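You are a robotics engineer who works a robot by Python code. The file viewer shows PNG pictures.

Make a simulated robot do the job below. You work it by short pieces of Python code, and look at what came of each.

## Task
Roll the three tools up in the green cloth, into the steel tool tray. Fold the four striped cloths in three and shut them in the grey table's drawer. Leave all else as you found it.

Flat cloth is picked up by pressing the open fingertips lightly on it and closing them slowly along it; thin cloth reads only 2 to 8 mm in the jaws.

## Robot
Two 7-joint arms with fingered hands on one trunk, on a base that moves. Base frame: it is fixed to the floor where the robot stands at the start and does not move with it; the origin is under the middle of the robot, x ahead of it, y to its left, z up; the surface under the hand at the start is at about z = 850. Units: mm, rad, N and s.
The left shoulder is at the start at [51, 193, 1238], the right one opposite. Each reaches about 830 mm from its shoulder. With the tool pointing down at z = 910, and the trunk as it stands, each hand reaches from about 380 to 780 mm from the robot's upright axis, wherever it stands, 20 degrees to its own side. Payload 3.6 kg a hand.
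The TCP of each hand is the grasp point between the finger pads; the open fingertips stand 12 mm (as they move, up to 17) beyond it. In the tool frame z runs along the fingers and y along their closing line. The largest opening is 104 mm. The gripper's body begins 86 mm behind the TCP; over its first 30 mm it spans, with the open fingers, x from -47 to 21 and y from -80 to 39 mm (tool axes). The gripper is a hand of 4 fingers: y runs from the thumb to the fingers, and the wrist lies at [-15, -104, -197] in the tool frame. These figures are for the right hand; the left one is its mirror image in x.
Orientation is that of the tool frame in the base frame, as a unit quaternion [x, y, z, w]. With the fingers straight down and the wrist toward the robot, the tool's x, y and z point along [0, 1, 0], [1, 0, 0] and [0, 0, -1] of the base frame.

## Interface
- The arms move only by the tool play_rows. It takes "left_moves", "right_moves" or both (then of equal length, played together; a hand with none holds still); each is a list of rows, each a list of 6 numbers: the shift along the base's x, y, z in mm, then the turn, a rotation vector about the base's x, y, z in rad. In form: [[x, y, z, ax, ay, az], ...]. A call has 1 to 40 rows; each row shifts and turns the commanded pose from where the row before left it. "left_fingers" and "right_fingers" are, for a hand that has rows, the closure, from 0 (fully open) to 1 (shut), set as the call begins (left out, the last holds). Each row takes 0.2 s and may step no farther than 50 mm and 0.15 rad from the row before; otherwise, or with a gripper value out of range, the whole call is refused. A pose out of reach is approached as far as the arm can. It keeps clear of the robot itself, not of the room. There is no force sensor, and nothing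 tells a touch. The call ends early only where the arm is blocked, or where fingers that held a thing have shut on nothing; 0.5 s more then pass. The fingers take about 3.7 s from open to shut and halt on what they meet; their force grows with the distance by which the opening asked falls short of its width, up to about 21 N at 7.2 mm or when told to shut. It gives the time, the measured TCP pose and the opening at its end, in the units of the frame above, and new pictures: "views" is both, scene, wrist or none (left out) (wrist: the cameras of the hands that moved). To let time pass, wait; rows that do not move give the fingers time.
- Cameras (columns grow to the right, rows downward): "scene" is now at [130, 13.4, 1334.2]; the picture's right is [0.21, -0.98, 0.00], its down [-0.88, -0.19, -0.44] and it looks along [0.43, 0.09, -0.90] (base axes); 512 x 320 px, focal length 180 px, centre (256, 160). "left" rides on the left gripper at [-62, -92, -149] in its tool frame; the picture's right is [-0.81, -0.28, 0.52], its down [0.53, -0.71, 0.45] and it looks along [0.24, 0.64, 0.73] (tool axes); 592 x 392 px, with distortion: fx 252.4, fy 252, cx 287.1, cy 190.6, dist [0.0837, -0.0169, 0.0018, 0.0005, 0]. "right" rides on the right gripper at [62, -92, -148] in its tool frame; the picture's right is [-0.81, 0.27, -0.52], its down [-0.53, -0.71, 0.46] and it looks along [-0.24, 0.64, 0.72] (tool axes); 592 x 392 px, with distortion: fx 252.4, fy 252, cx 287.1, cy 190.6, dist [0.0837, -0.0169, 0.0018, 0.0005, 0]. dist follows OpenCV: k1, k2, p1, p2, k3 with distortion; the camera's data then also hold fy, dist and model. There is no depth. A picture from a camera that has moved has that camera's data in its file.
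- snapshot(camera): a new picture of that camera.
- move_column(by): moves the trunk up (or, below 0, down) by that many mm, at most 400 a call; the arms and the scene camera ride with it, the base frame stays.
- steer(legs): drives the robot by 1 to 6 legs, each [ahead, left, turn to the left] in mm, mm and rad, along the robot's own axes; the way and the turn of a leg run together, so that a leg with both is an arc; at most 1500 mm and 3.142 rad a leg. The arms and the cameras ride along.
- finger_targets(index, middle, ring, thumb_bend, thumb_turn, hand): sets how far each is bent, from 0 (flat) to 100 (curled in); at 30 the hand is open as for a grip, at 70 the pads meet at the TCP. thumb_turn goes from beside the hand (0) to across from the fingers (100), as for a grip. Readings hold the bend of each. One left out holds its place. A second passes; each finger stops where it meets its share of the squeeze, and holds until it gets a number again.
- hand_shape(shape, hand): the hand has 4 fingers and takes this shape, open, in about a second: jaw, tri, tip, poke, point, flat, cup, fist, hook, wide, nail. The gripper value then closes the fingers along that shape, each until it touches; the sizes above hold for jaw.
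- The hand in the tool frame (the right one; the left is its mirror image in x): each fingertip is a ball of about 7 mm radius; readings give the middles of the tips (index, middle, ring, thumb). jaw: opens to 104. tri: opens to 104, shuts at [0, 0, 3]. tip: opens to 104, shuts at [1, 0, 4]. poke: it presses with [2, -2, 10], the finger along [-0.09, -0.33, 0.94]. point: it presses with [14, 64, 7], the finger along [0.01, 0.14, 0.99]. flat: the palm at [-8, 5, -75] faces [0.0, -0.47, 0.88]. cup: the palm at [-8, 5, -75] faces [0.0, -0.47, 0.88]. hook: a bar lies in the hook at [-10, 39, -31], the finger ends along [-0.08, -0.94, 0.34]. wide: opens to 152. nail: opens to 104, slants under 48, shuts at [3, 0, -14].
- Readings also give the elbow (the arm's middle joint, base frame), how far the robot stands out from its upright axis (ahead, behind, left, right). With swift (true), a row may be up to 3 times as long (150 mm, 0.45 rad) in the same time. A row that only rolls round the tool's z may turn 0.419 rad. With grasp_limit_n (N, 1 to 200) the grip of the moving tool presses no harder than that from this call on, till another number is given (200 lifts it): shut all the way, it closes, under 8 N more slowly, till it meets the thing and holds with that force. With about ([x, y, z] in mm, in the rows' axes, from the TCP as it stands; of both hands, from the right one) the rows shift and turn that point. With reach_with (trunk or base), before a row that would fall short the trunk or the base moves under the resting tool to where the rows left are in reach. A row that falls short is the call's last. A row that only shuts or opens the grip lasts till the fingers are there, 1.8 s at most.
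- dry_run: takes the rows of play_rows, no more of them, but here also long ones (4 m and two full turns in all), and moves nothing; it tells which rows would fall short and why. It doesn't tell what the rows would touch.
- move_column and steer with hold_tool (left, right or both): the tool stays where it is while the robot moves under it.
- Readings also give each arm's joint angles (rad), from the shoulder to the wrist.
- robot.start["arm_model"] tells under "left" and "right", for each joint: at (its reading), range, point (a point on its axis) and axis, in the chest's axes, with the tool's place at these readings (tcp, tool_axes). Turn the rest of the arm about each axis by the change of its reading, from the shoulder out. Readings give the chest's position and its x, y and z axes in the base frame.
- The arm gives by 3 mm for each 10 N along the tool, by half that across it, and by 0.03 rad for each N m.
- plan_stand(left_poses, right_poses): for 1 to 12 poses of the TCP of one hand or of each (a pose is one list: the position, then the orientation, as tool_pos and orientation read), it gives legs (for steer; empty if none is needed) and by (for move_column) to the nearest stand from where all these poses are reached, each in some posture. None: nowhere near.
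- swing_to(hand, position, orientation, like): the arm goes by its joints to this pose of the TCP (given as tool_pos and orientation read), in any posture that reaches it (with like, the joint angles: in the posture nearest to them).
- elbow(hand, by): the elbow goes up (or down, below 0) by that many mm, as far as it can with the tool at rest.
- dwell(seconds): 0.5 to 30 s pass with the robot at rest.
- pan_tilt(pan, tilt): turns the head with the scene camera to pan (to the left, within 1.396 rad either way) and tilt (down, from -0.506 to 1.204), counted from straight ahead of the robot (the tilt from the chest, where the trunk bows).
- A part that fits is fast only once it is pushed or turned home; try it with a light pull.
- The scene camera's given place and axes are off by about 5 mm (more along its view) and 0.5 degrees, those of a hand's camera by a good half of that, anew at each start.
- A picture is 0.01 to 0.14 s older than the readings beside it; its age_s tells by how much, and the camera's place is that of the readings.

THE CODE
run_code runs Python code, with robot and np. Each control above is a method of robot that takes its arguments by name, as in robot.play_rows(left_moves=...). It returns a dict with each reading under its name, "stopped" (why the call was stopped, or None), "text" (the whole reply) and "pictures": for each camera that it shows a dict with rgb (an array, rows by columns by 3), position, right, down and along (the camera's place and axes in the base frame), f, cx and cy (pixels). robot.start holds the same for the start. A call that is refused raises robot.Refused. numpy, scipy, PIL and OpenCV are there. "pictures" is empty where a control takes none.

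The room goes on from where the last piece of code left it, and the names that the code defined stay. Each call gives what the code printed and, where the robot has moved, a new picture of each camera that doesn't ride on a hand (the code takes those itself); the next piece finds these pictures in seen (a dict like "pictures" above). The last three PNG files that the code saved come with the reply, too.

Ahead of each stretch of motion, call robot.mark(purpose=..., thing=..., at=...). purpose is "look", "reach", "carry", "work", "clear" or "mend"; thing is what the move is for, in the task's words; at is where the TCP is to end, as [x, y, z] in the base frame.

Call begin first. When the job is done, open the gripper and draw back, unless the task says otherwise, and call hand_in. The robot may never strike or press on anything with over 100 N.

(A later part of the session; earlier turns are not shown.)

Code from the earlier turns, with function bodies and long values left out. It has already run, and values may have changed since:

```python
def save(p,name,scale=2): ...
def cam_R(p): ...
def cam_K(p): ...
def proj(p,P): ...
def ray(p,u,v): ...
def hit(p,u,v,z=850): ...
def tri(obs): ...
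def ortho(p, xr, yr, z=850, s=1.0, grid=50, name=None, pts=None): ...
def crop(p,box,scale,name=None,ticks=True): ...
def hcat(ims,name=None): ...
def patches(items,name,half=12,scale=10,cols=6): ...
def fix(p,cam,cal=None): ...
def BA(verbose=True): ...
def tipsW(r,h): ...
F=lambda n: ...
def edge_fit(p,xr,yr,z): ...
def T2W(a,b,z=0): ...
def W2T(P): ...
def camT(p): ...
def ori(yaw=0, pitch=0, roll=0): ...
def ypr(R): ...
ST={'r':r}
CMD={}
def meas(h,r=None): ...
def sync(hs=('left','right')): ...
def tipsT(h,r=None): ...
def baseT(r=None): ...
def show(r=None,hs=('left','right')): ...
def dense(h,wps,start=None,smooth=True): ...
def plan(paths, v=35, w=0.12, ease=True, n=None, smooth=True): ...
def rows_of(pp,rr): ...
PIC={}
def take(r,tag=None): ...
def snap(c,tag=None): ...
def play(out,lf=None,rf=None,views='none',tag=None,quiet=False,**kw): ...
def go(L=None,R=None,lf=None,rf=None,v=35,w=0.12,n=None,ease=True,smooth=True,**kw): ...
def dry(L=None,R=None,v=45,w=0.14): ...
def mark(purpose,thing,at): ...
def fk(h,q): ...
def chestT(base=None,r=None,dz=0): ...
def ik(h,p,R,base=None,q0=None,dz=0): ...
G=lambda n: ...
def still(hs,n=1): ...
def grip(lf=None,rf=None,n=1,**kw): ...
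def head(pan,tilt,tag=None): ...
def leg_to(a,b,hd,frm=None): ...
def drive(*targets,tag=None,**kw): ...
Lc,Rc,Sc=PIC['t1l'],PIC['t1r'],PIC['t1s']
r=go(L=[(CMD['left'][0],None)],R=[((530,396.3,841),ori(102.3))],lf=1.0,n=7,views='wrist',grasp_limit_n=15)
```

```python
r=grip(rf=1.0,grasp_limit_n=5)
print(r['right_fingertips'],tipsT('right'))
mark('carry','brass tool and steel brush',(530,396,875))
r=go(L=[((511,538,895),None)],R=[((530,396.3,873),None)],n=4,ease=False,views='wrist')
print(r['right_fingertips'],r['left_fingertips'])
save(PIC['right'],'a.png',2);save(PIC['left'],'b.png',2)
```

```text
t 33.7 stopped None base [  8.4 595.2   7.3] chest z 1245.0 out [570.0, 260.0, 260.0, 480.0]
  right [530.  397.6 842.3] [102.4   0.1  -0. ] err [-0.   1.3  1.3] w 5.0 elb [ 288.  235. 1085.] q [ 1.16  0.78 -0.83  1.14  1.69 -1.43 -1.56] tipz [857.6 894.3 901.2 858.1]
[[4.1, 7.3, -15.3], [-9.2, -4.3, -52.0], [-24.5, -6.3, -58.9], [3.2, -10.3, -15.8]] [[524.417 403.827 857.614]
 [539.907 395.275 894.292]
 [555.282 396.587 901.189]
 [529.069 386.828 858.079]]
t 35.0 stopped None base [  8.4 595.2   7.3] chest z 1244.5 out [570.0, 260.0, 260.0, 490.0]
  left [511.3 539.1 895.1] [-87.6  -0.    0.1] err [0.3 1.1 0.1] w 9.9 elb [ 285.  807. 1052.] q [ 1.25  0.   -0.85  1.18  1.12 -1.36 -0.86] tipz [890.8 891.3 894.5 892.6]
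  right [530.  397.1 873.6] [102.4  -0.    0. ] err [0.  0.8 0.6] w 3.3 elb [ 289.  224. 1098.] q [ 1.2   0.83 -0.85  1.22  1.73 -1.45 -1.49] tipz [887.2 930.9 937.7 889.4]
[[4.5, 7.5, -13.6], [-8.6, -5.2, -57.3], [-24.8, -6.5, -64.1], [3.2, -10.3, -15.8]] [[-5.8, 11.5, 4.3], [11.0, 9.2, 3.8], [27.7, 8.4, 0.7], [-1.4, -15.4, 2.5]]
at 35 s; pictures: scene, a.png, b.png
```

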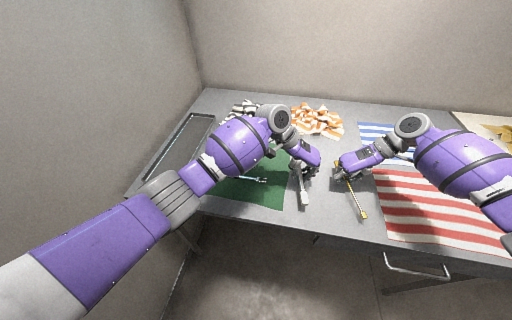

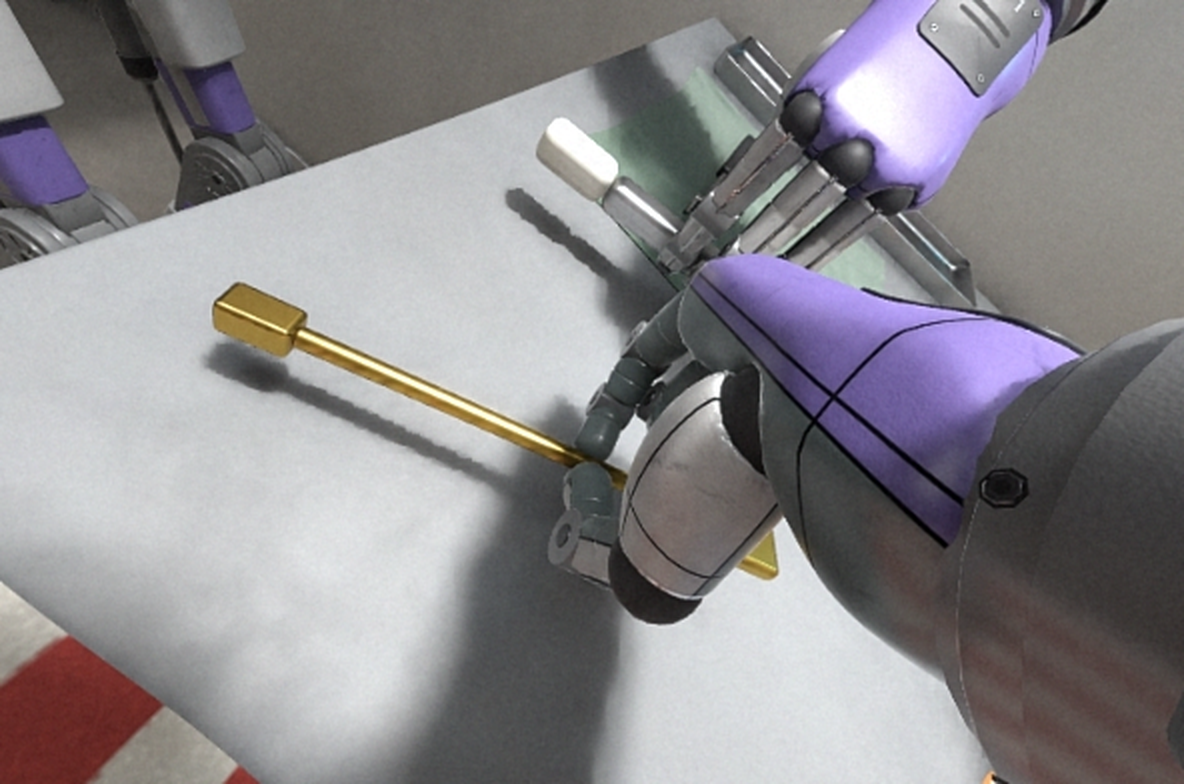

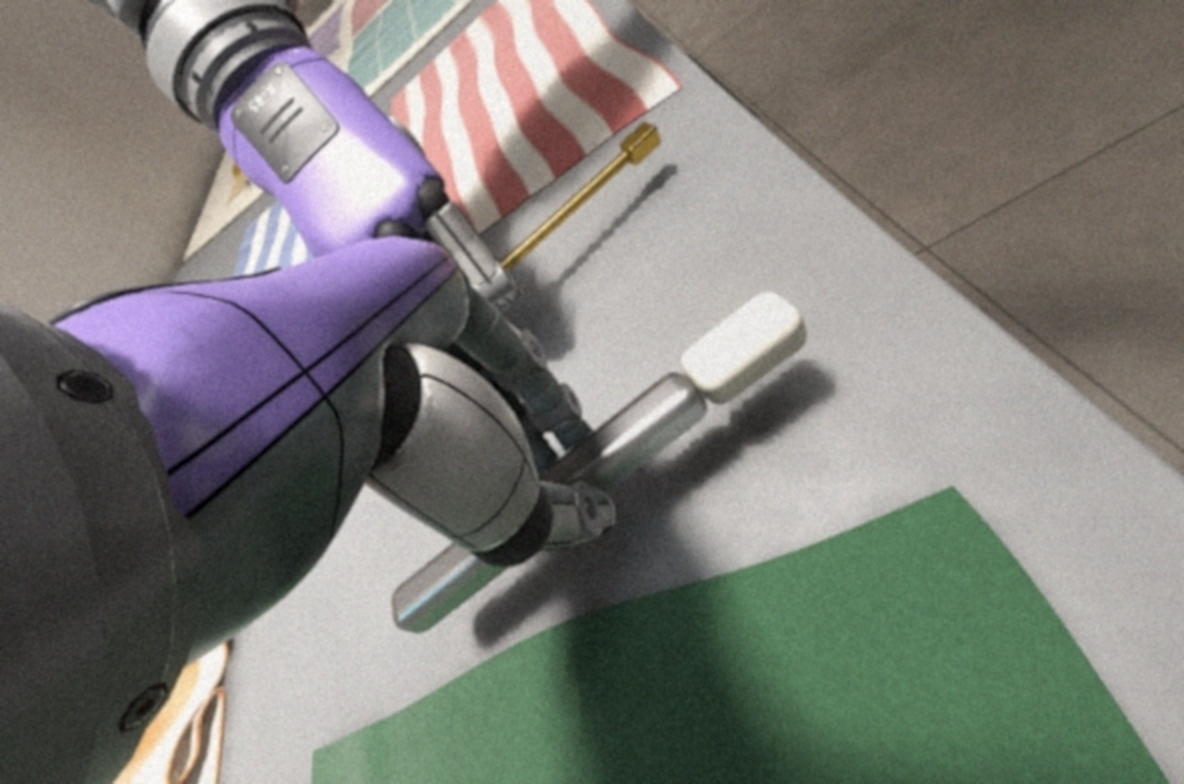

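```python
Lc,Rc=PIC['left'],PIC['right']
def inhand(h,X):
    p,R=meas(h);return R.inv().apply(X-p)
X,e=tri([(Rc,130.5,155),(Lc,321,69.5)]);print(X,e,inhand('right',X))
X,e=tri([(Rc,148,168),(Lc,312,78)]);print(X,e,inhand('right',X))
X,e=tri([(Rc,292,77),(Lc,371,169)]);print(X,e,inhand('left',X))
X=hit(Lc,203,303,893);print(X,inhand('left',X))
print(hit(Rc,386,286,882),hit(Rc,290,230,885))
ortho(PIC['t1s'],(380,720),(560,920),855,3,grid=20,name='a.png')
```

```text
[422.084 364.125 878.583] [1.2917030659029711, 0.6737465209125932] [112.521  -9.075  -4.983]
[433.909 365.303 877.828] [2.523368010312031, 1.3201699274437366] [100.719 -10.46   -4.228]
[437.887 527.471 895.979] [1.25694403519915, 1.8345360087494726] [-73.802   8.514  -1.027]
[592.222 554.822 893.   ] [ 81.538 -12.338   2.264]
[613.347 420.424 882.   ] [523.214 395.253 885.   ]
at 35 s; pictures: a.png
```

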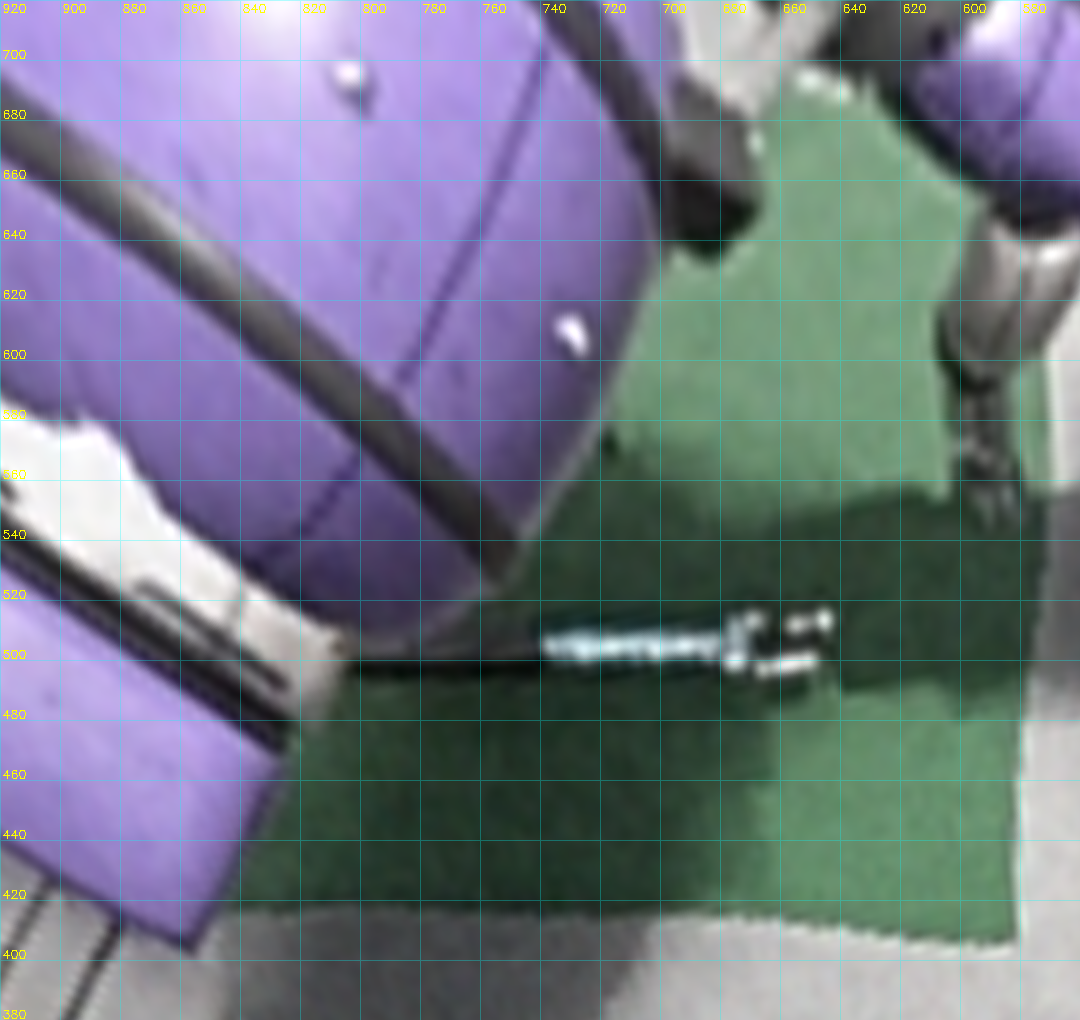

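```python
mark('carry','steel brush (tool)',(533,744,864.5))
r=go(L=[((520,620,915),ori(-55)),((532,735,900),ori(-10)),((533,744,864.5),ori(-7.6))],
     R=[((528,425,895),ori(92)),((523,490,905),ori(68)),((521,505,905),ori(62))],v=32,w=0.12)
mark('clear','steel brush (tool)',(533,744,864.5))
r=grip(lf=0.79,views='wrist')
save(PIC['left'],'a.png',2);save(snap('right'),'b.png',2)
print(r['right_fingertips'])
```

```text
t 38.5 stopped None base [  8.4 595.1   7.3] chest z 1245.2 out [600.0, 260.0, 360.0, 490.0]
  left [532.8 745.  863.8] [-7.8 -0.3 -0.2] err [-0.2  1.  -0.7] w 9.6 elb [185. 905. 987.] q [ 0.87  0.34 -0.61  1.71  0.34 -1.32  0.39] tipz [858.9 860.1 863.9 860.7]
  right [520.8 506.6 905.3] [61.9  0.2  0.2] err [-0.2  1.6  0.3] w 3.0 elb [ 271.  212. 1090.] q [ 1.12  0.87 -0.88  1.77  1.26 -1.04 -0.3 ] tipz [918.8 963.2 970.6 920.8]
t 40.0 stopped None base [  8.4 595.2   7.3] chest z 1245.2 out [600.0, 260.0, 360.0, 490.0]
  left [533.  745.  864.5] [-7.9 -0.2 -0.1] err [-0.  1.  0.] w 23.8 elb [185. 905. 987.] q [ 0.87  0.34 -0.61  1.71  0.34 -1.32  0.39] tipz [860.4 860.5 863.8 861.5]
[[4.0, 7.4, -13.5], [-8.4, -2.8, -57.9], [-25.6, -5.1, -65.4], [2.5, -10.5, -15.5]]
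at 40 s; pictures: scene, a.png, b.png
```

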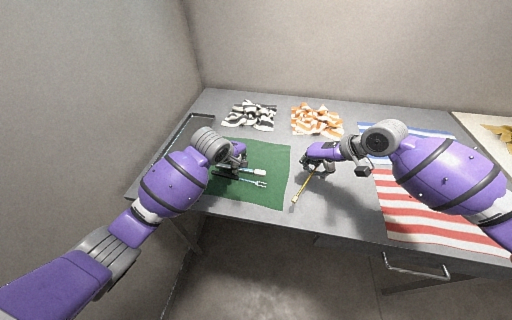

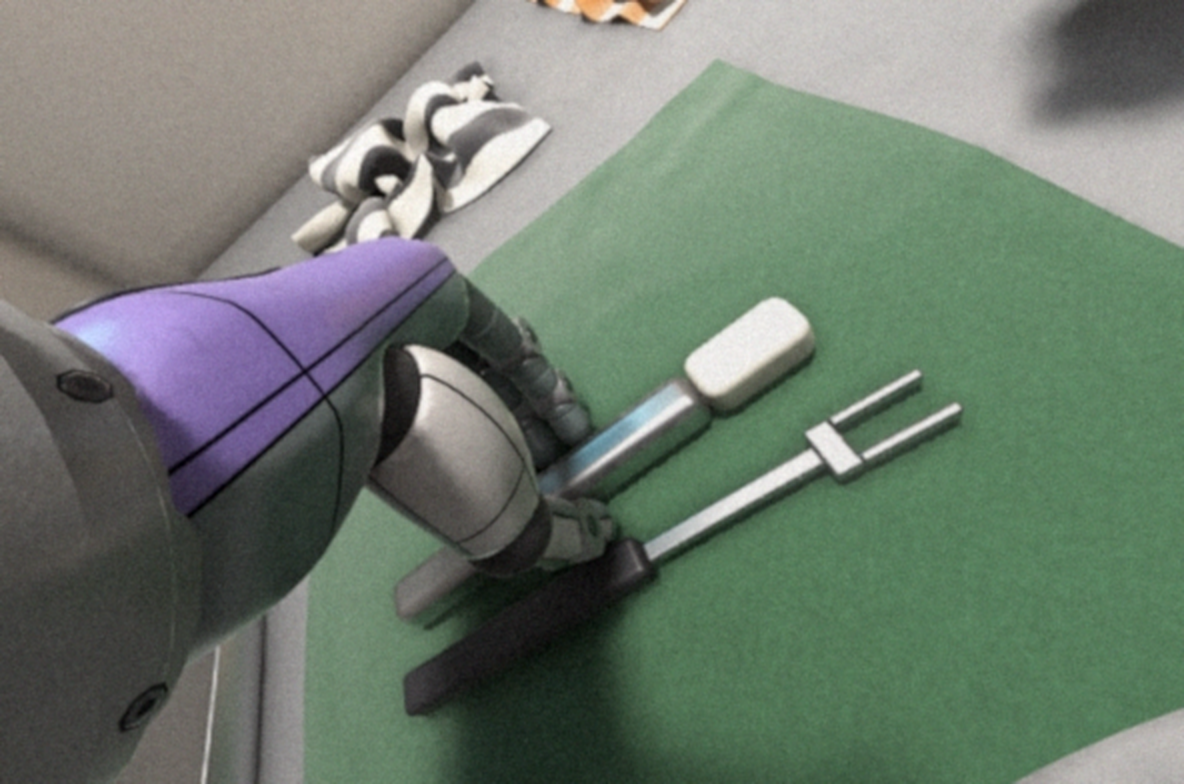

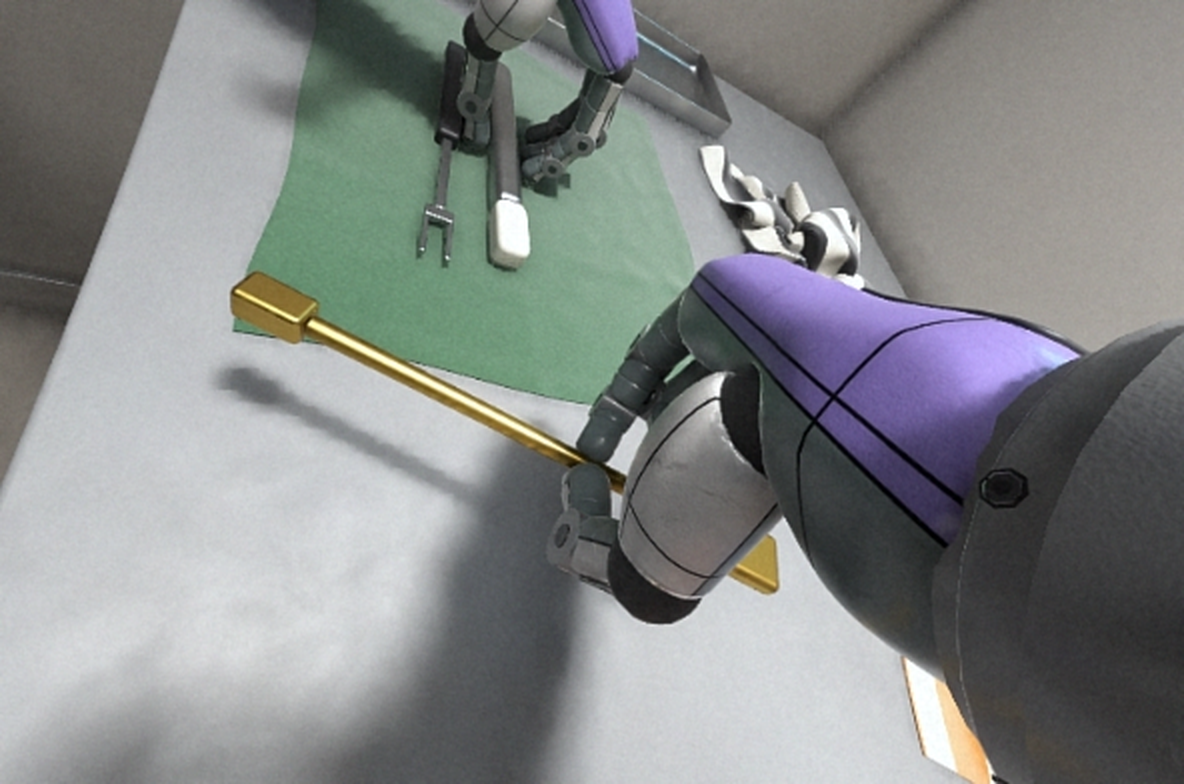

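```python
Lc,Rc=PIC['left'],PIC['right'];Sc=snap('scene')
print('brush',hit(Lc,371,171,867),hit(Lc,204,296,866),'fork',hit(Lc,207,345,861),hit(Lc,317,278,861),hit(Lc,470,195,856))
X,e=tri([(Rc,138,149),(Sc,294.7,201)]);print(X,e,inhand('right',X))
mark('carry','brass tool',(518,720,880))
r=go(L=[((533,746,900),ori(-8)),((490,850,935),ori(-8)),((445,895,935),ori(-8))],
     R=[((521,520,905),ori(58)),((520,640,905),ori(20)),((518,718,885),ori(-3,0,4))],lf=0.76,v=32,views='both',tag='b1')
save(PIC['right'],'a.png',2);save(PIC['left'],'b.png',2)
```

```text
brush [529.369 669.919 867.   ] [533.929 821.488 866.   ] fork [504.134 829.922 861.   ] [495.137 738.664 861.   ] [485.812 641.836 856.   ]
[416.859 555.254 908.422] [7.109184071648547, 1.4072146922182642] [114.774  -5.702  -2.782]
t 43.1 stopped None base [  8.4 595.2   7.3] chest z 1244.8 out [580.0, 260.0, 480.0, 260.0]
  left [445.2 895.4 935. ] [-7.9 -0.2 -0.1] err [0.2 0.4 0. ] w 25.4 elb [  92. 1019. 1027.] q [ 0.64  0.78 -0.24  2.08  0.74 -1.39  0.28] tipz [931.9 930.8 934.9 932. ]
  right [517.8 718.2 884.7] [-3.1 -0.1  4.1] err [-0.2  0.2 -0.3] w 2.6 elb [ 301.  436. 1014.] q [ 1.1   0.1  -1.02  1.59  0.09 -1.6   1.2 ] tipz [898.4 941.8 948.1 900.5]
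at 43 s; pictures: scene, a.png, b.png
```

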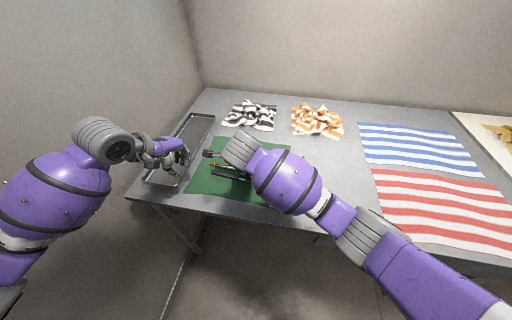

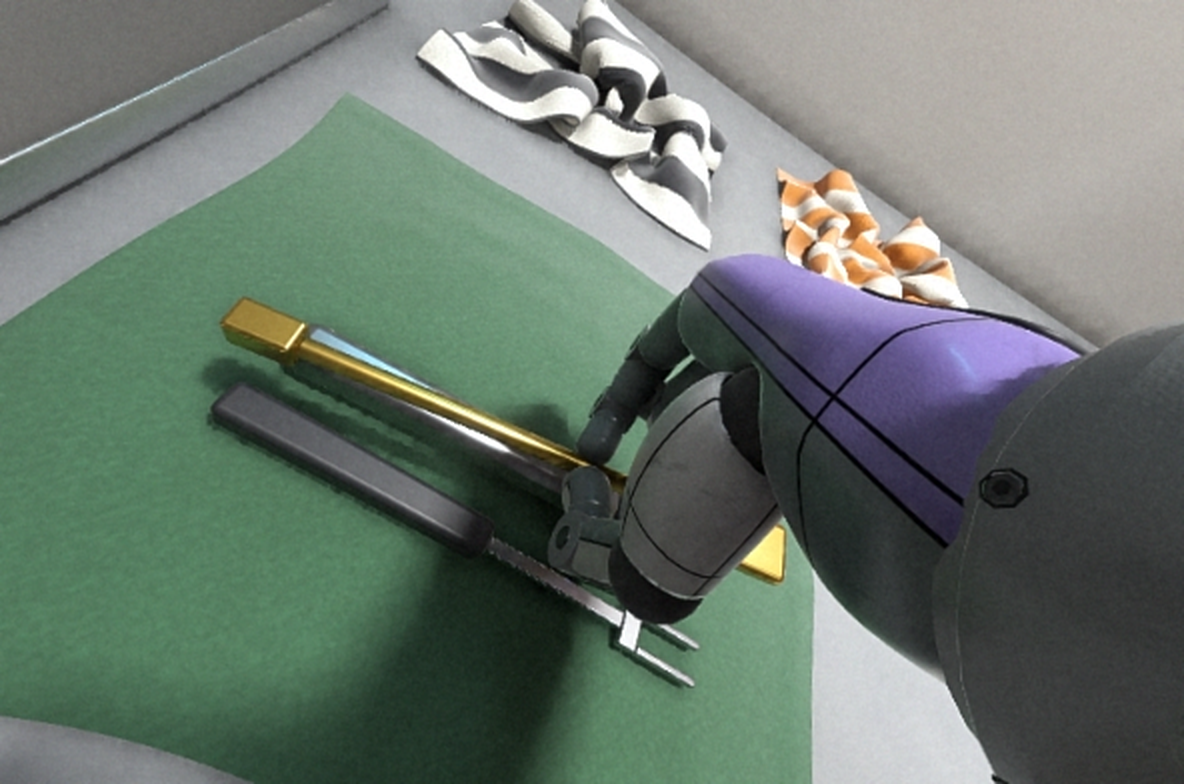

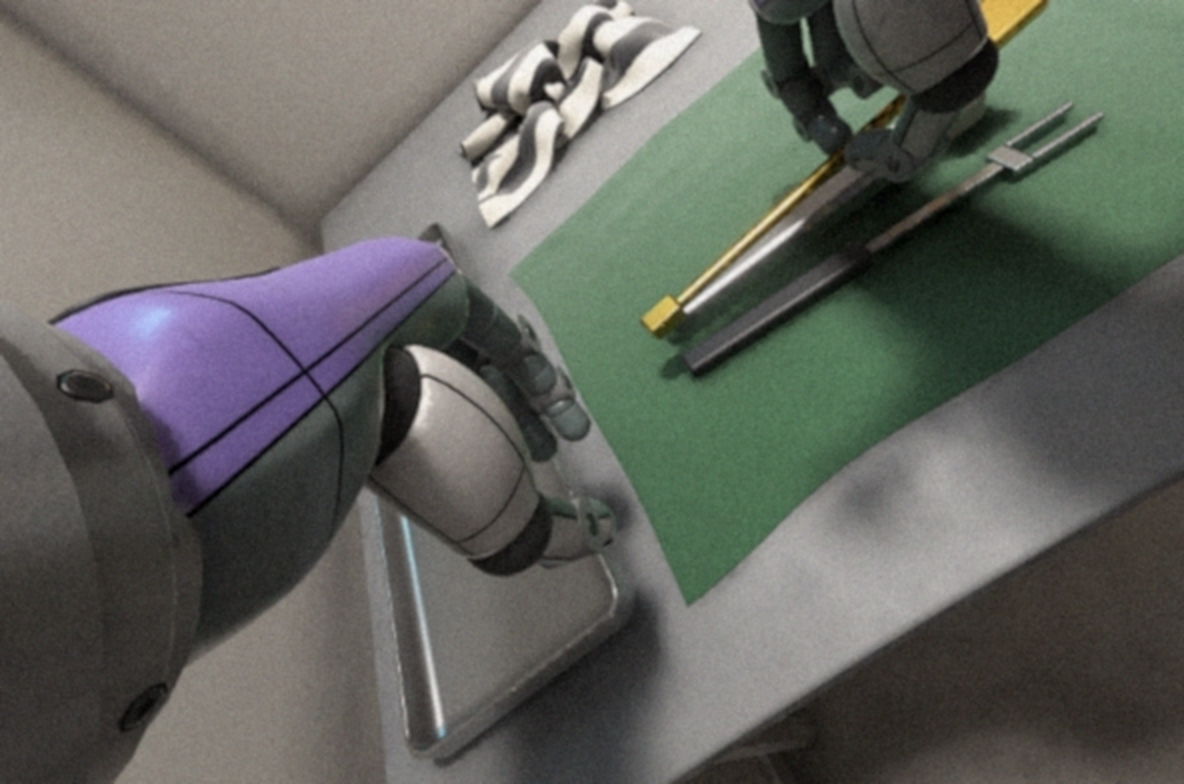

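```python
Lc,Rc=PIC['left'],PIC['right']
X,e=tri([(Rc,133,160),(Lc,330,155)]);print(X,e,inhand('right',X))
X2,e=tri([(Rc,391,290),(Lc,523,1)]);print(X2,e)
mark('carry','brass tool',(515,718,857))
r=go(R=[((515,718,857),ori(-5,0,5))],v=9,views='wrist')
print(tipsT('right'))
save(PIC['right'],'a.png',2);save(snap('left'),'b.png',2)
```

```text
[513.941 828.544 895.59 ] [0.8974798629323725, 0.5454032861014786] [110.514  -9.713  -2.902]
[506.086 644.217 903.308] [2.7273500138981377, 3.3845003765909762]
t 44.8 stopped None base [  8.4 595.2   7.3] chest z 1244.9 out [570.0, 260.0, 480.0, 260.0]
  right [514.4 719.5 859.8] [-4.9  0.1  5.2] err [-0.6  1.5  2.8] w 4.0 elb [ 290.  437. 1004.] q [ 1.05  0.09 -1.03  1.56  0.04 -1.54  1.25] tipz [876.  916.7 922.6 875.6]
[[520.126 721.597 876.008]
 [510.317 706.196 916.689]
 [506.505 688.645 922.586]
 [502.824 722.298 875.608]]
at 45 s; pictures: scene, a.png, b.png
```

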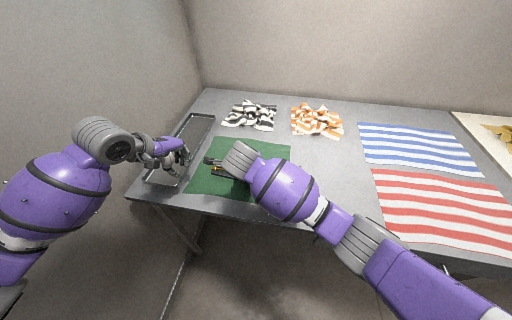

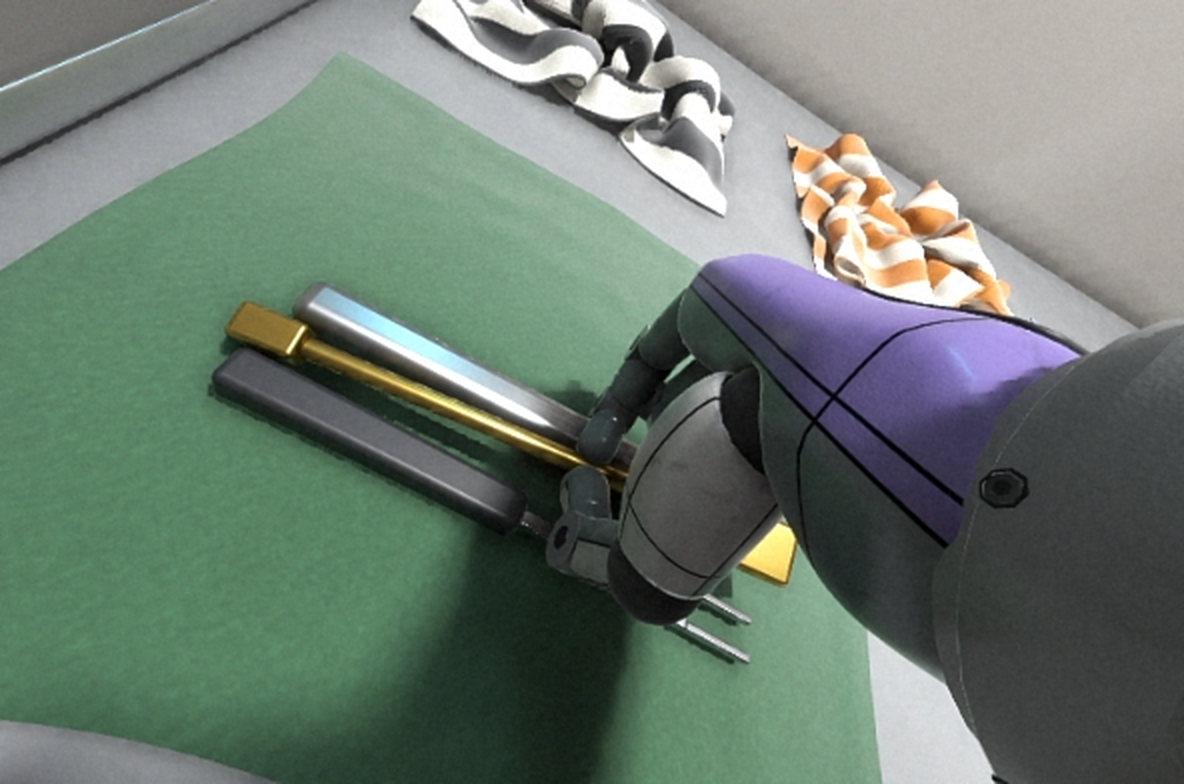

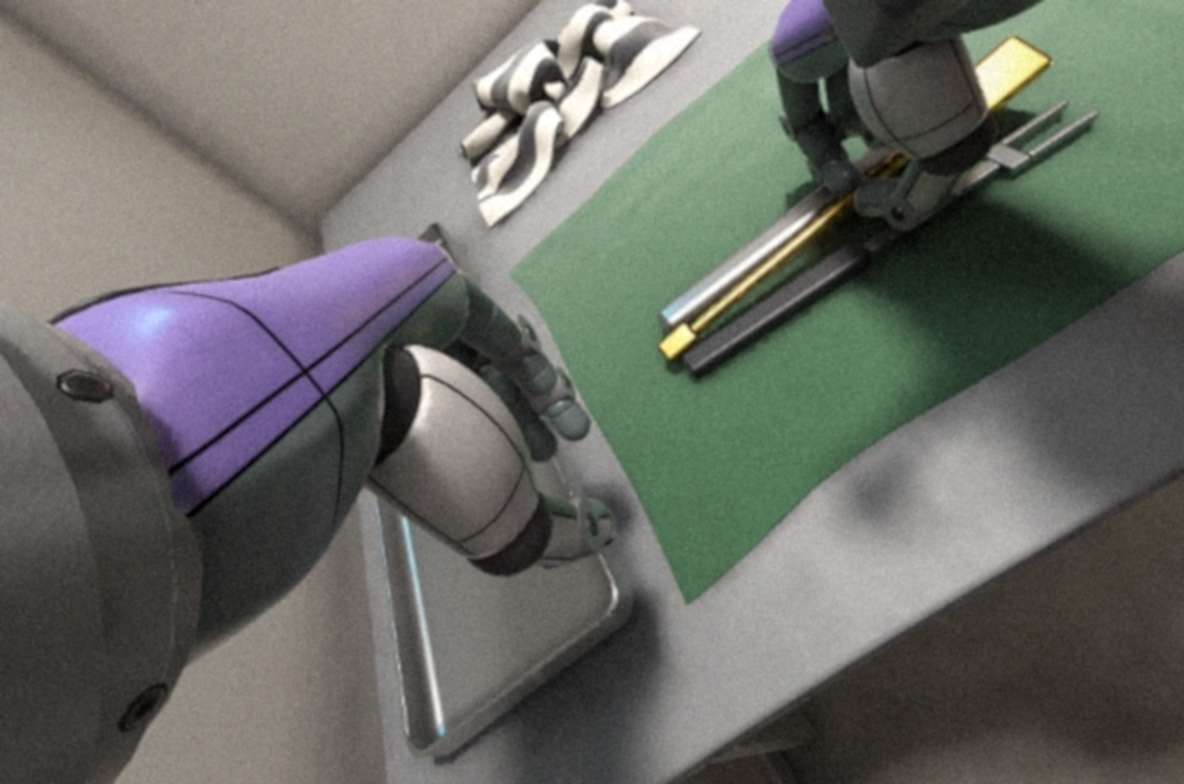

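```python
mark('clear','brass tool',(470,660,905))
r=go(R=[((515,718,862),None)],rf=0.86,n=3,ease=False,quiet=True)
r=go(R=[((513,715,885),None),((455,645,905),ori(5))],v=25,quiet=True)
mark('reach','green cloth',(445,640,905))
r=robot.hand_shape(shape='jaw',hand='right');ST['r']=r;show()
for c in('left','right','scene'): snap(c,'e0')
save(PIC['right'],'a.png',2);save(PIC['left'],'b.png',2)
ortho(PIC['left'],(380,720),(560,920),853,3,grid=20,name='c.png')
```

```text
t 49.0 stopped None base [  8.4 595.2   7.3] chest z 1245.0 out [530.0, 260.0, 480.0, 340.0]
  left [444.9 895.6 934.8] [-7.9 -0.2 -0.1] err [-0.1  0.6 -0.2] w 25.4 elb [  92. 1019. 1027.] q [ 0.64  0.78 -0.24  2.08  0.74 -1.39  0.28] tipz [931.7 930.6 934.7 931.8]
  right [455.  646.  905.3] [ 4.9  0.2 -0.1] err [-0.   1.   0.3] w 95.4 elb [ 281.  360. 1003.] q [ 1.    0.33 -1.02  2.03  0.15 -1.76  1.1 ] tipz [902.1 902.1 903.8 903.5]
at 49 s; pictures: scene, a.png, b.png, c.png
```

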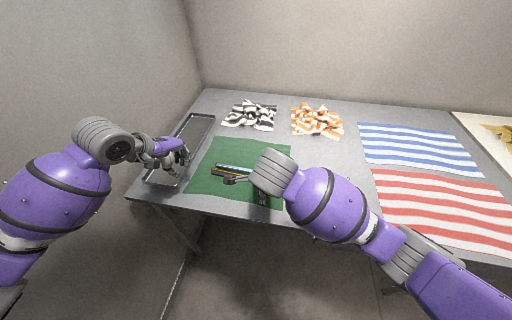

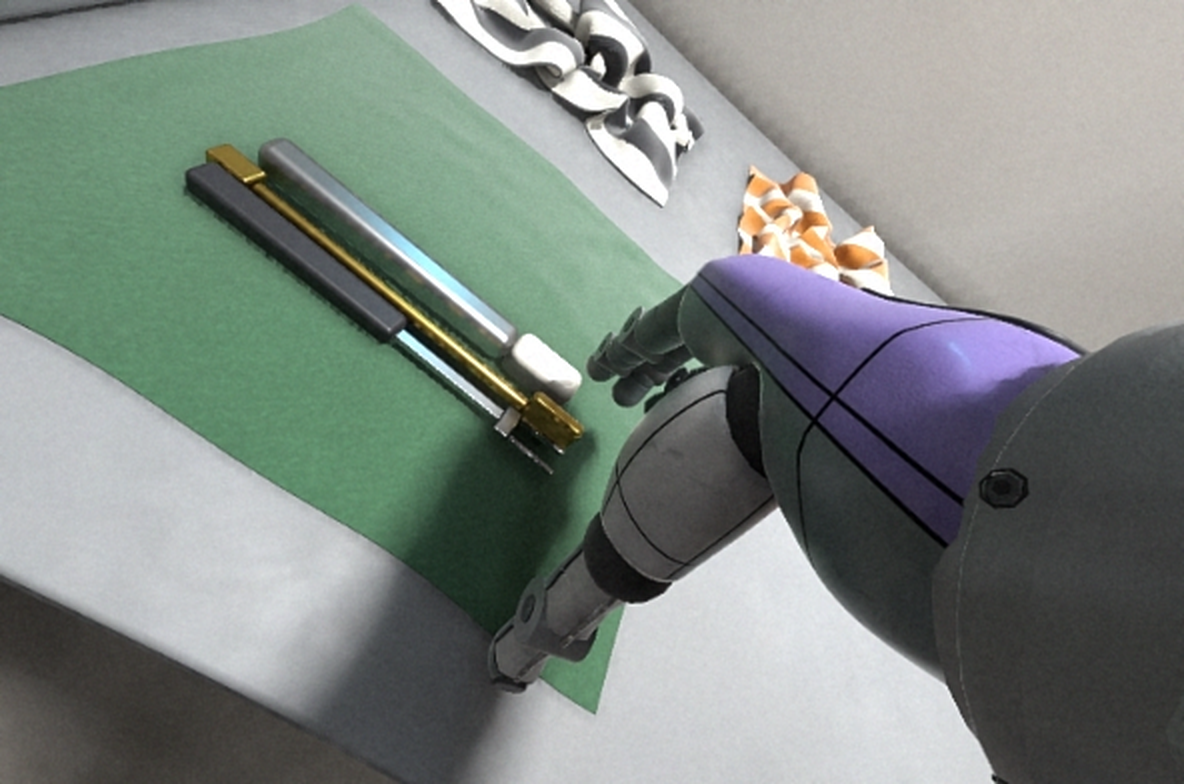

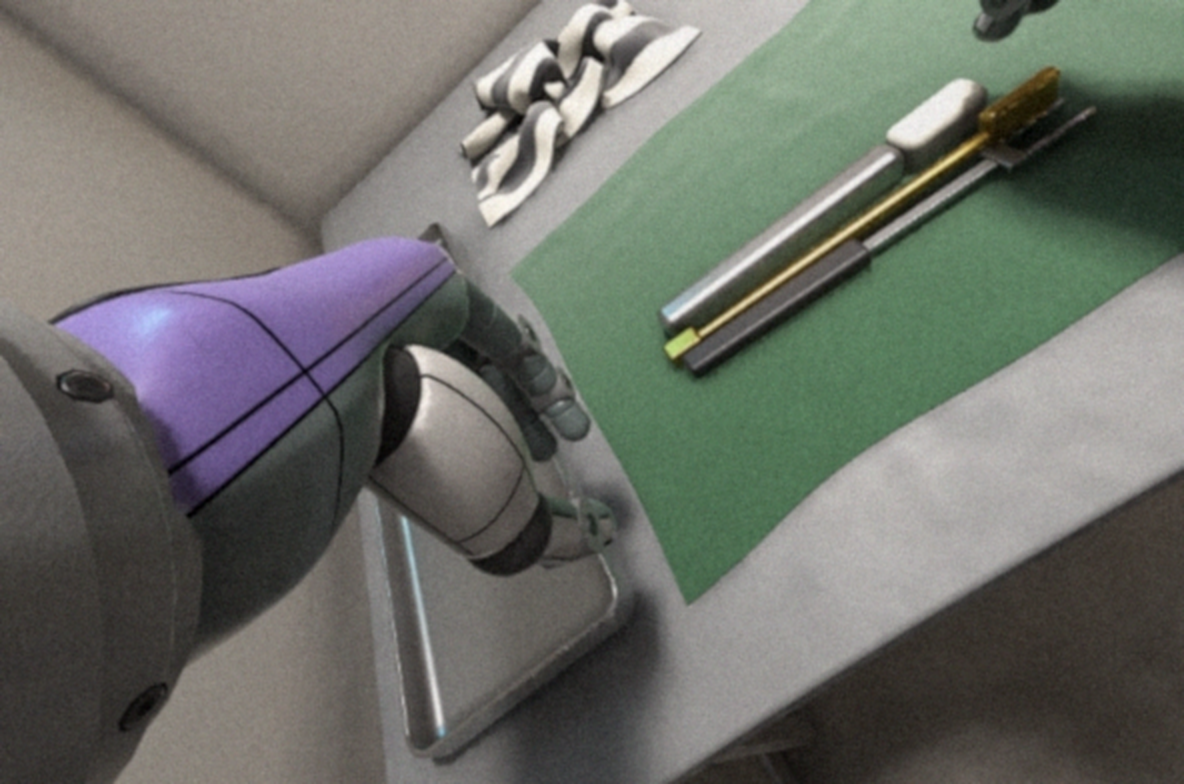

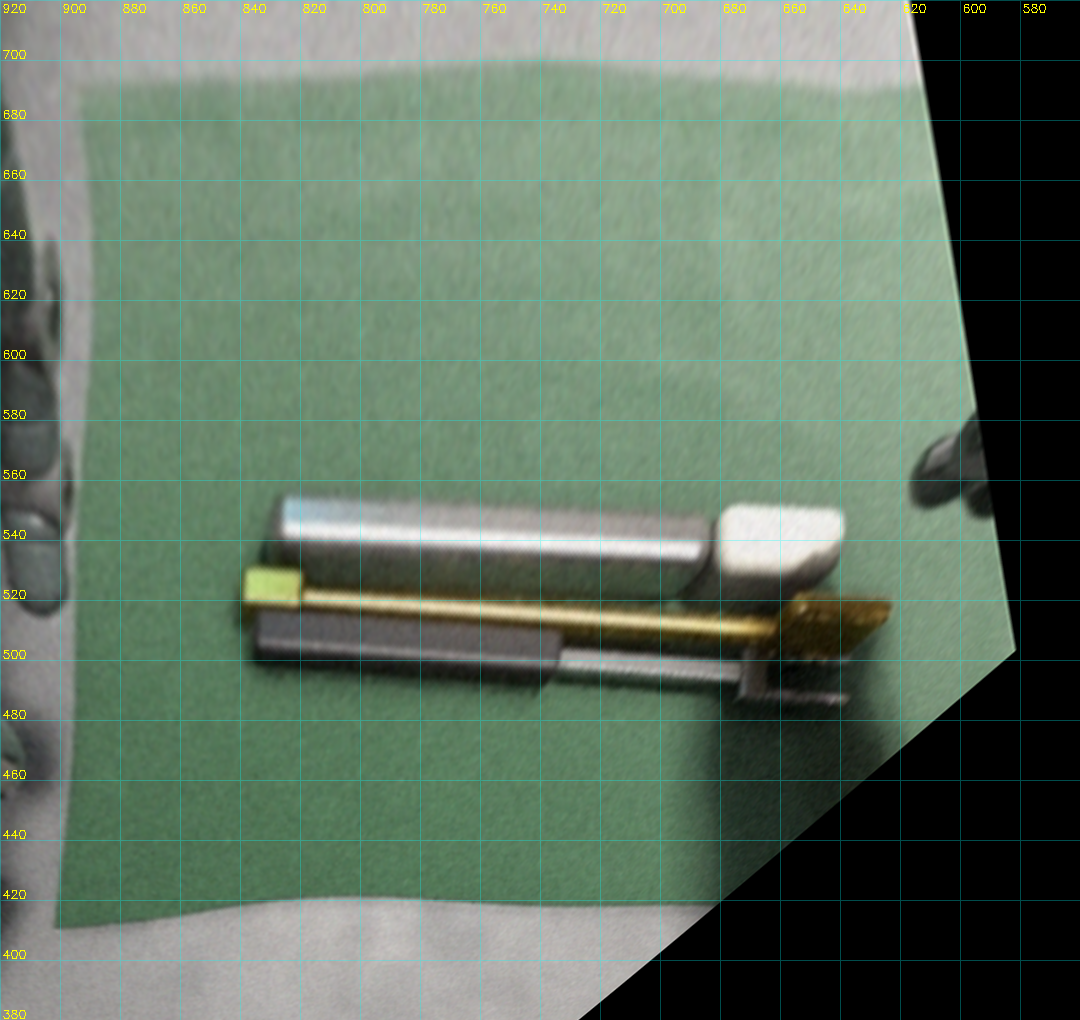

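```python
Rc=PIC['right'];print([hit(Rc,*uv,851).round(1) for uv in [(298,357),(240,313),(200,277),(150,250)]])
def cl(w): return float(np.clip((103.6-w)/104.5,0,1))
mark('reach','green cloth',(445,740,859))
r=go(L=[((447,842,885),ori(0,1.5)),((447,836,859.5),ori(0,1.5))],R=[((443,645,882),ori(0,1.5)),((442,645,859.5),ori(0,1.5))],lf=cl(32),rf=cl(32),n=14,views='wrist',grasp_limit_n=200)
print(tipsT('left'),tipsT('right'))
save(PIC['right'],'a.png',2);save(PIC['left'],'b.png',2)
```

```text
[array([407.2, 580.4, 851. ]), array([411.2, 638.8, 851. ]), array([417.8, 679.4, 851. ]), array([416. , 719.7, 851. ])]
t 52.3 stopped None base [  8.4 595.2   7.3] chest z 1245.2 out [530.0, 260.0, 430.0, 340.0]
  left [447.1 836.7 862.6] [0.  1.5 0. ] err [0.1 0.7 3.1] w 33.0 elb [ 84. 969. 982.] q [ 0.55  0.59 -0.4   2.06  0.35 -1.31  0.48] tipz [859.4 859.  862.3 858.5]
  right [441.7 645.8 863.1] [0.3 1.6 0.3] err [-0.3  0.8  3.6] w 32.3 elb [260. 358. 987.] q [ 0.92  0.33 -1.09  1.98  0.01 -1.7   1.22] tipz [860.8 859.8 863.4 859.4]
[[470.748 830.529 859.434]
 [471.048 846.929 859.047]
 [470.547 864.228 862.34 ]
 [422.35  837.595 858.535]] [[465.228 651.59  860.787]
 [465.435 634.895 859.814]
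 [465.708 619.079 863.448]
 [416.779 644.959 859.396]]
at 52 s; pictures: scene, a.png, b.png
```

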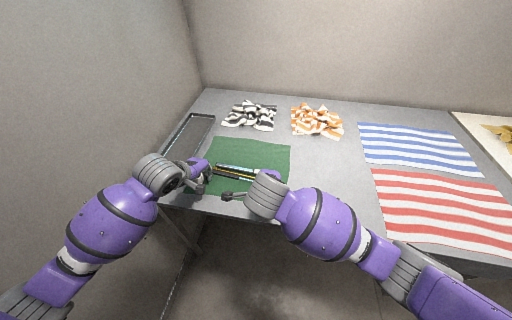

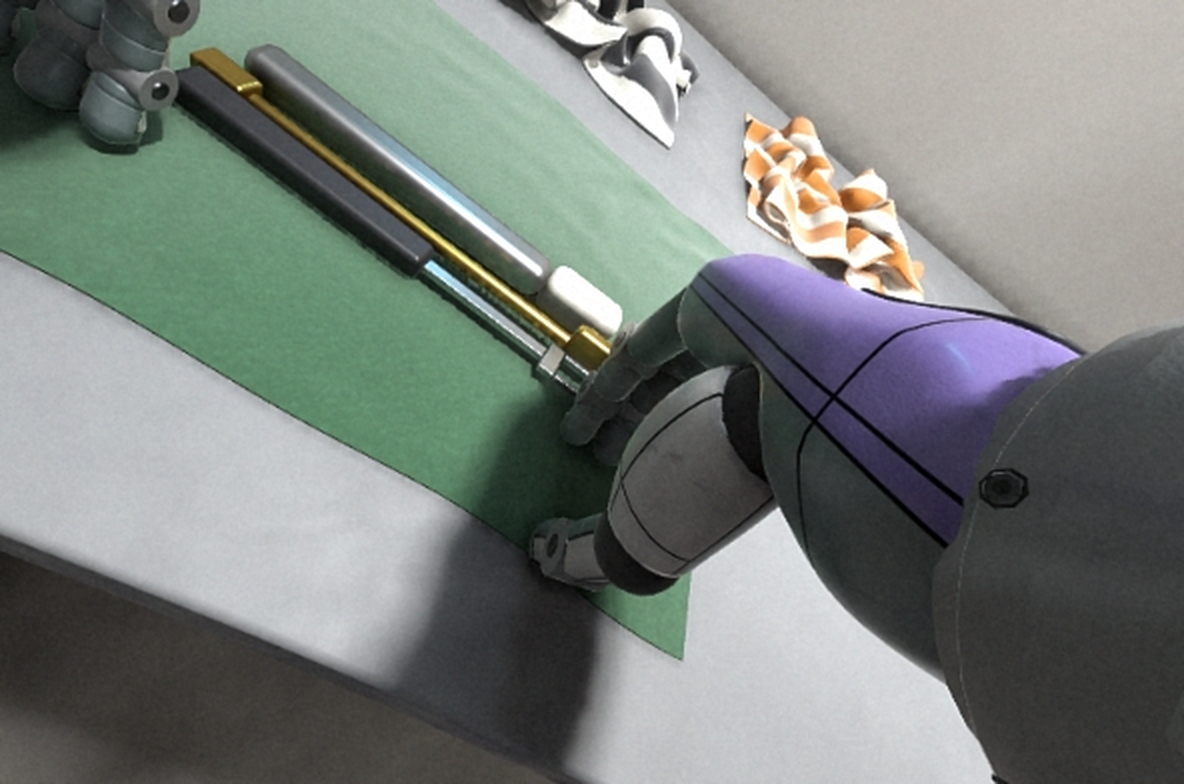

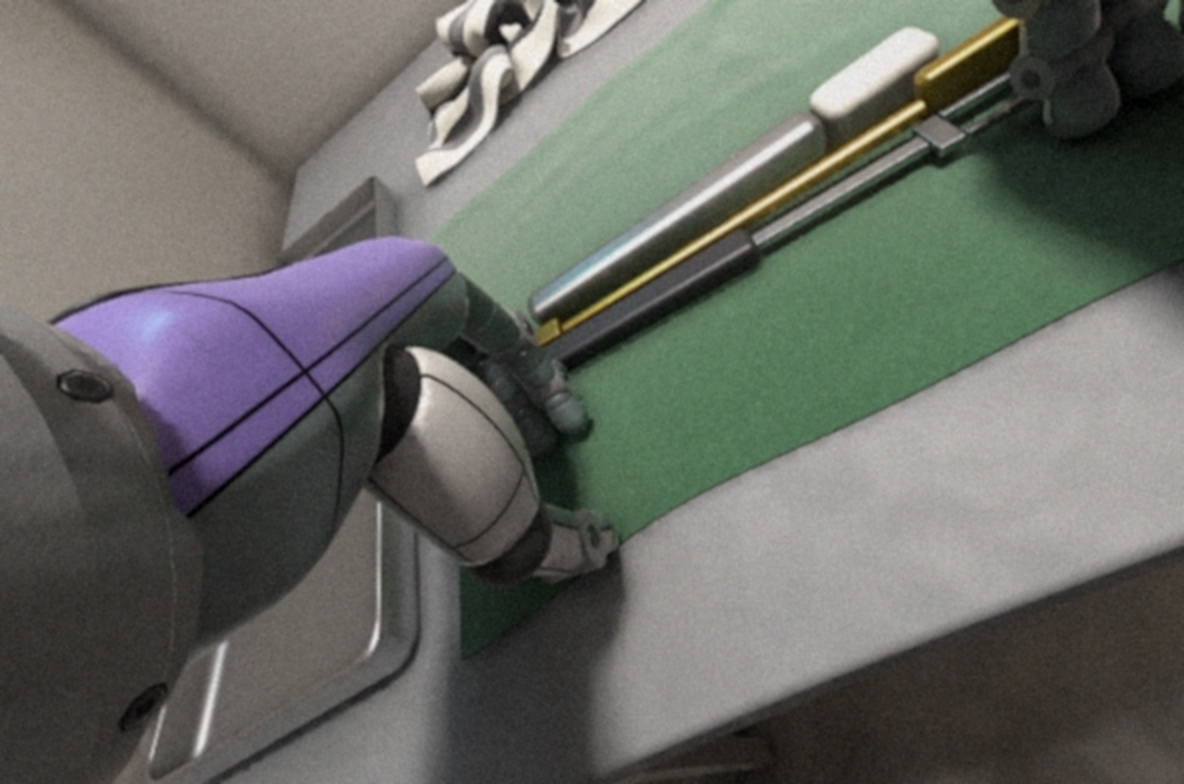

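```python
mark('work','green cloth',(460,740,860.5))
r=go(L=[((461,836,860.5),ori(0,0.5))],R=[((456,645,860.8),ori(0,0.5))],lf=1,rf=1,n=6,ease=False,views='wrist')
print(tipsT('left'),tipsT('right'))
save(PIC['right'],'a.png',2);save(PIC['left'],'b.png',2)
```

```text
t 54.1 stopped None base [  8.4 595.2   7.3] chest z 1245.0 out [520.0, 260.0, 430.0, 340.0]
  left [461.  836.2 863.7] [-0.   0.6 -0.2] err [0.  0.2 3.2] w 0.0 elb [100. 964. 982.] q [ 0.6   0.57 -0.41  2.    0.37 -1.33  0.46] tipz [860.  859.  863.7 859.9]
  right [456.1 646.4 863.9] [-0.   0.6  0.4] err [0.1 1.4 3.1] w 0.0 elb [269. 360. 992.] q [ 0.96  0.33 -1.08  1.94  0.06 -1.68  1.21] tipz [859.2 859.1 864.1 858.6]
[[463.463 829.977 860.047]
 [461.888 847.374 858.968]
 [462.754 864.691 863.715]
 [451.67  836.886 859.902]] [[460.473 652.439 859.186]
 [458.56  635.241 859.055]
 [456.691 618.709 864.13 ]
 [447.974 646.652 858.612]]
at 54 s; pictures: scene, a.png, b.png
```

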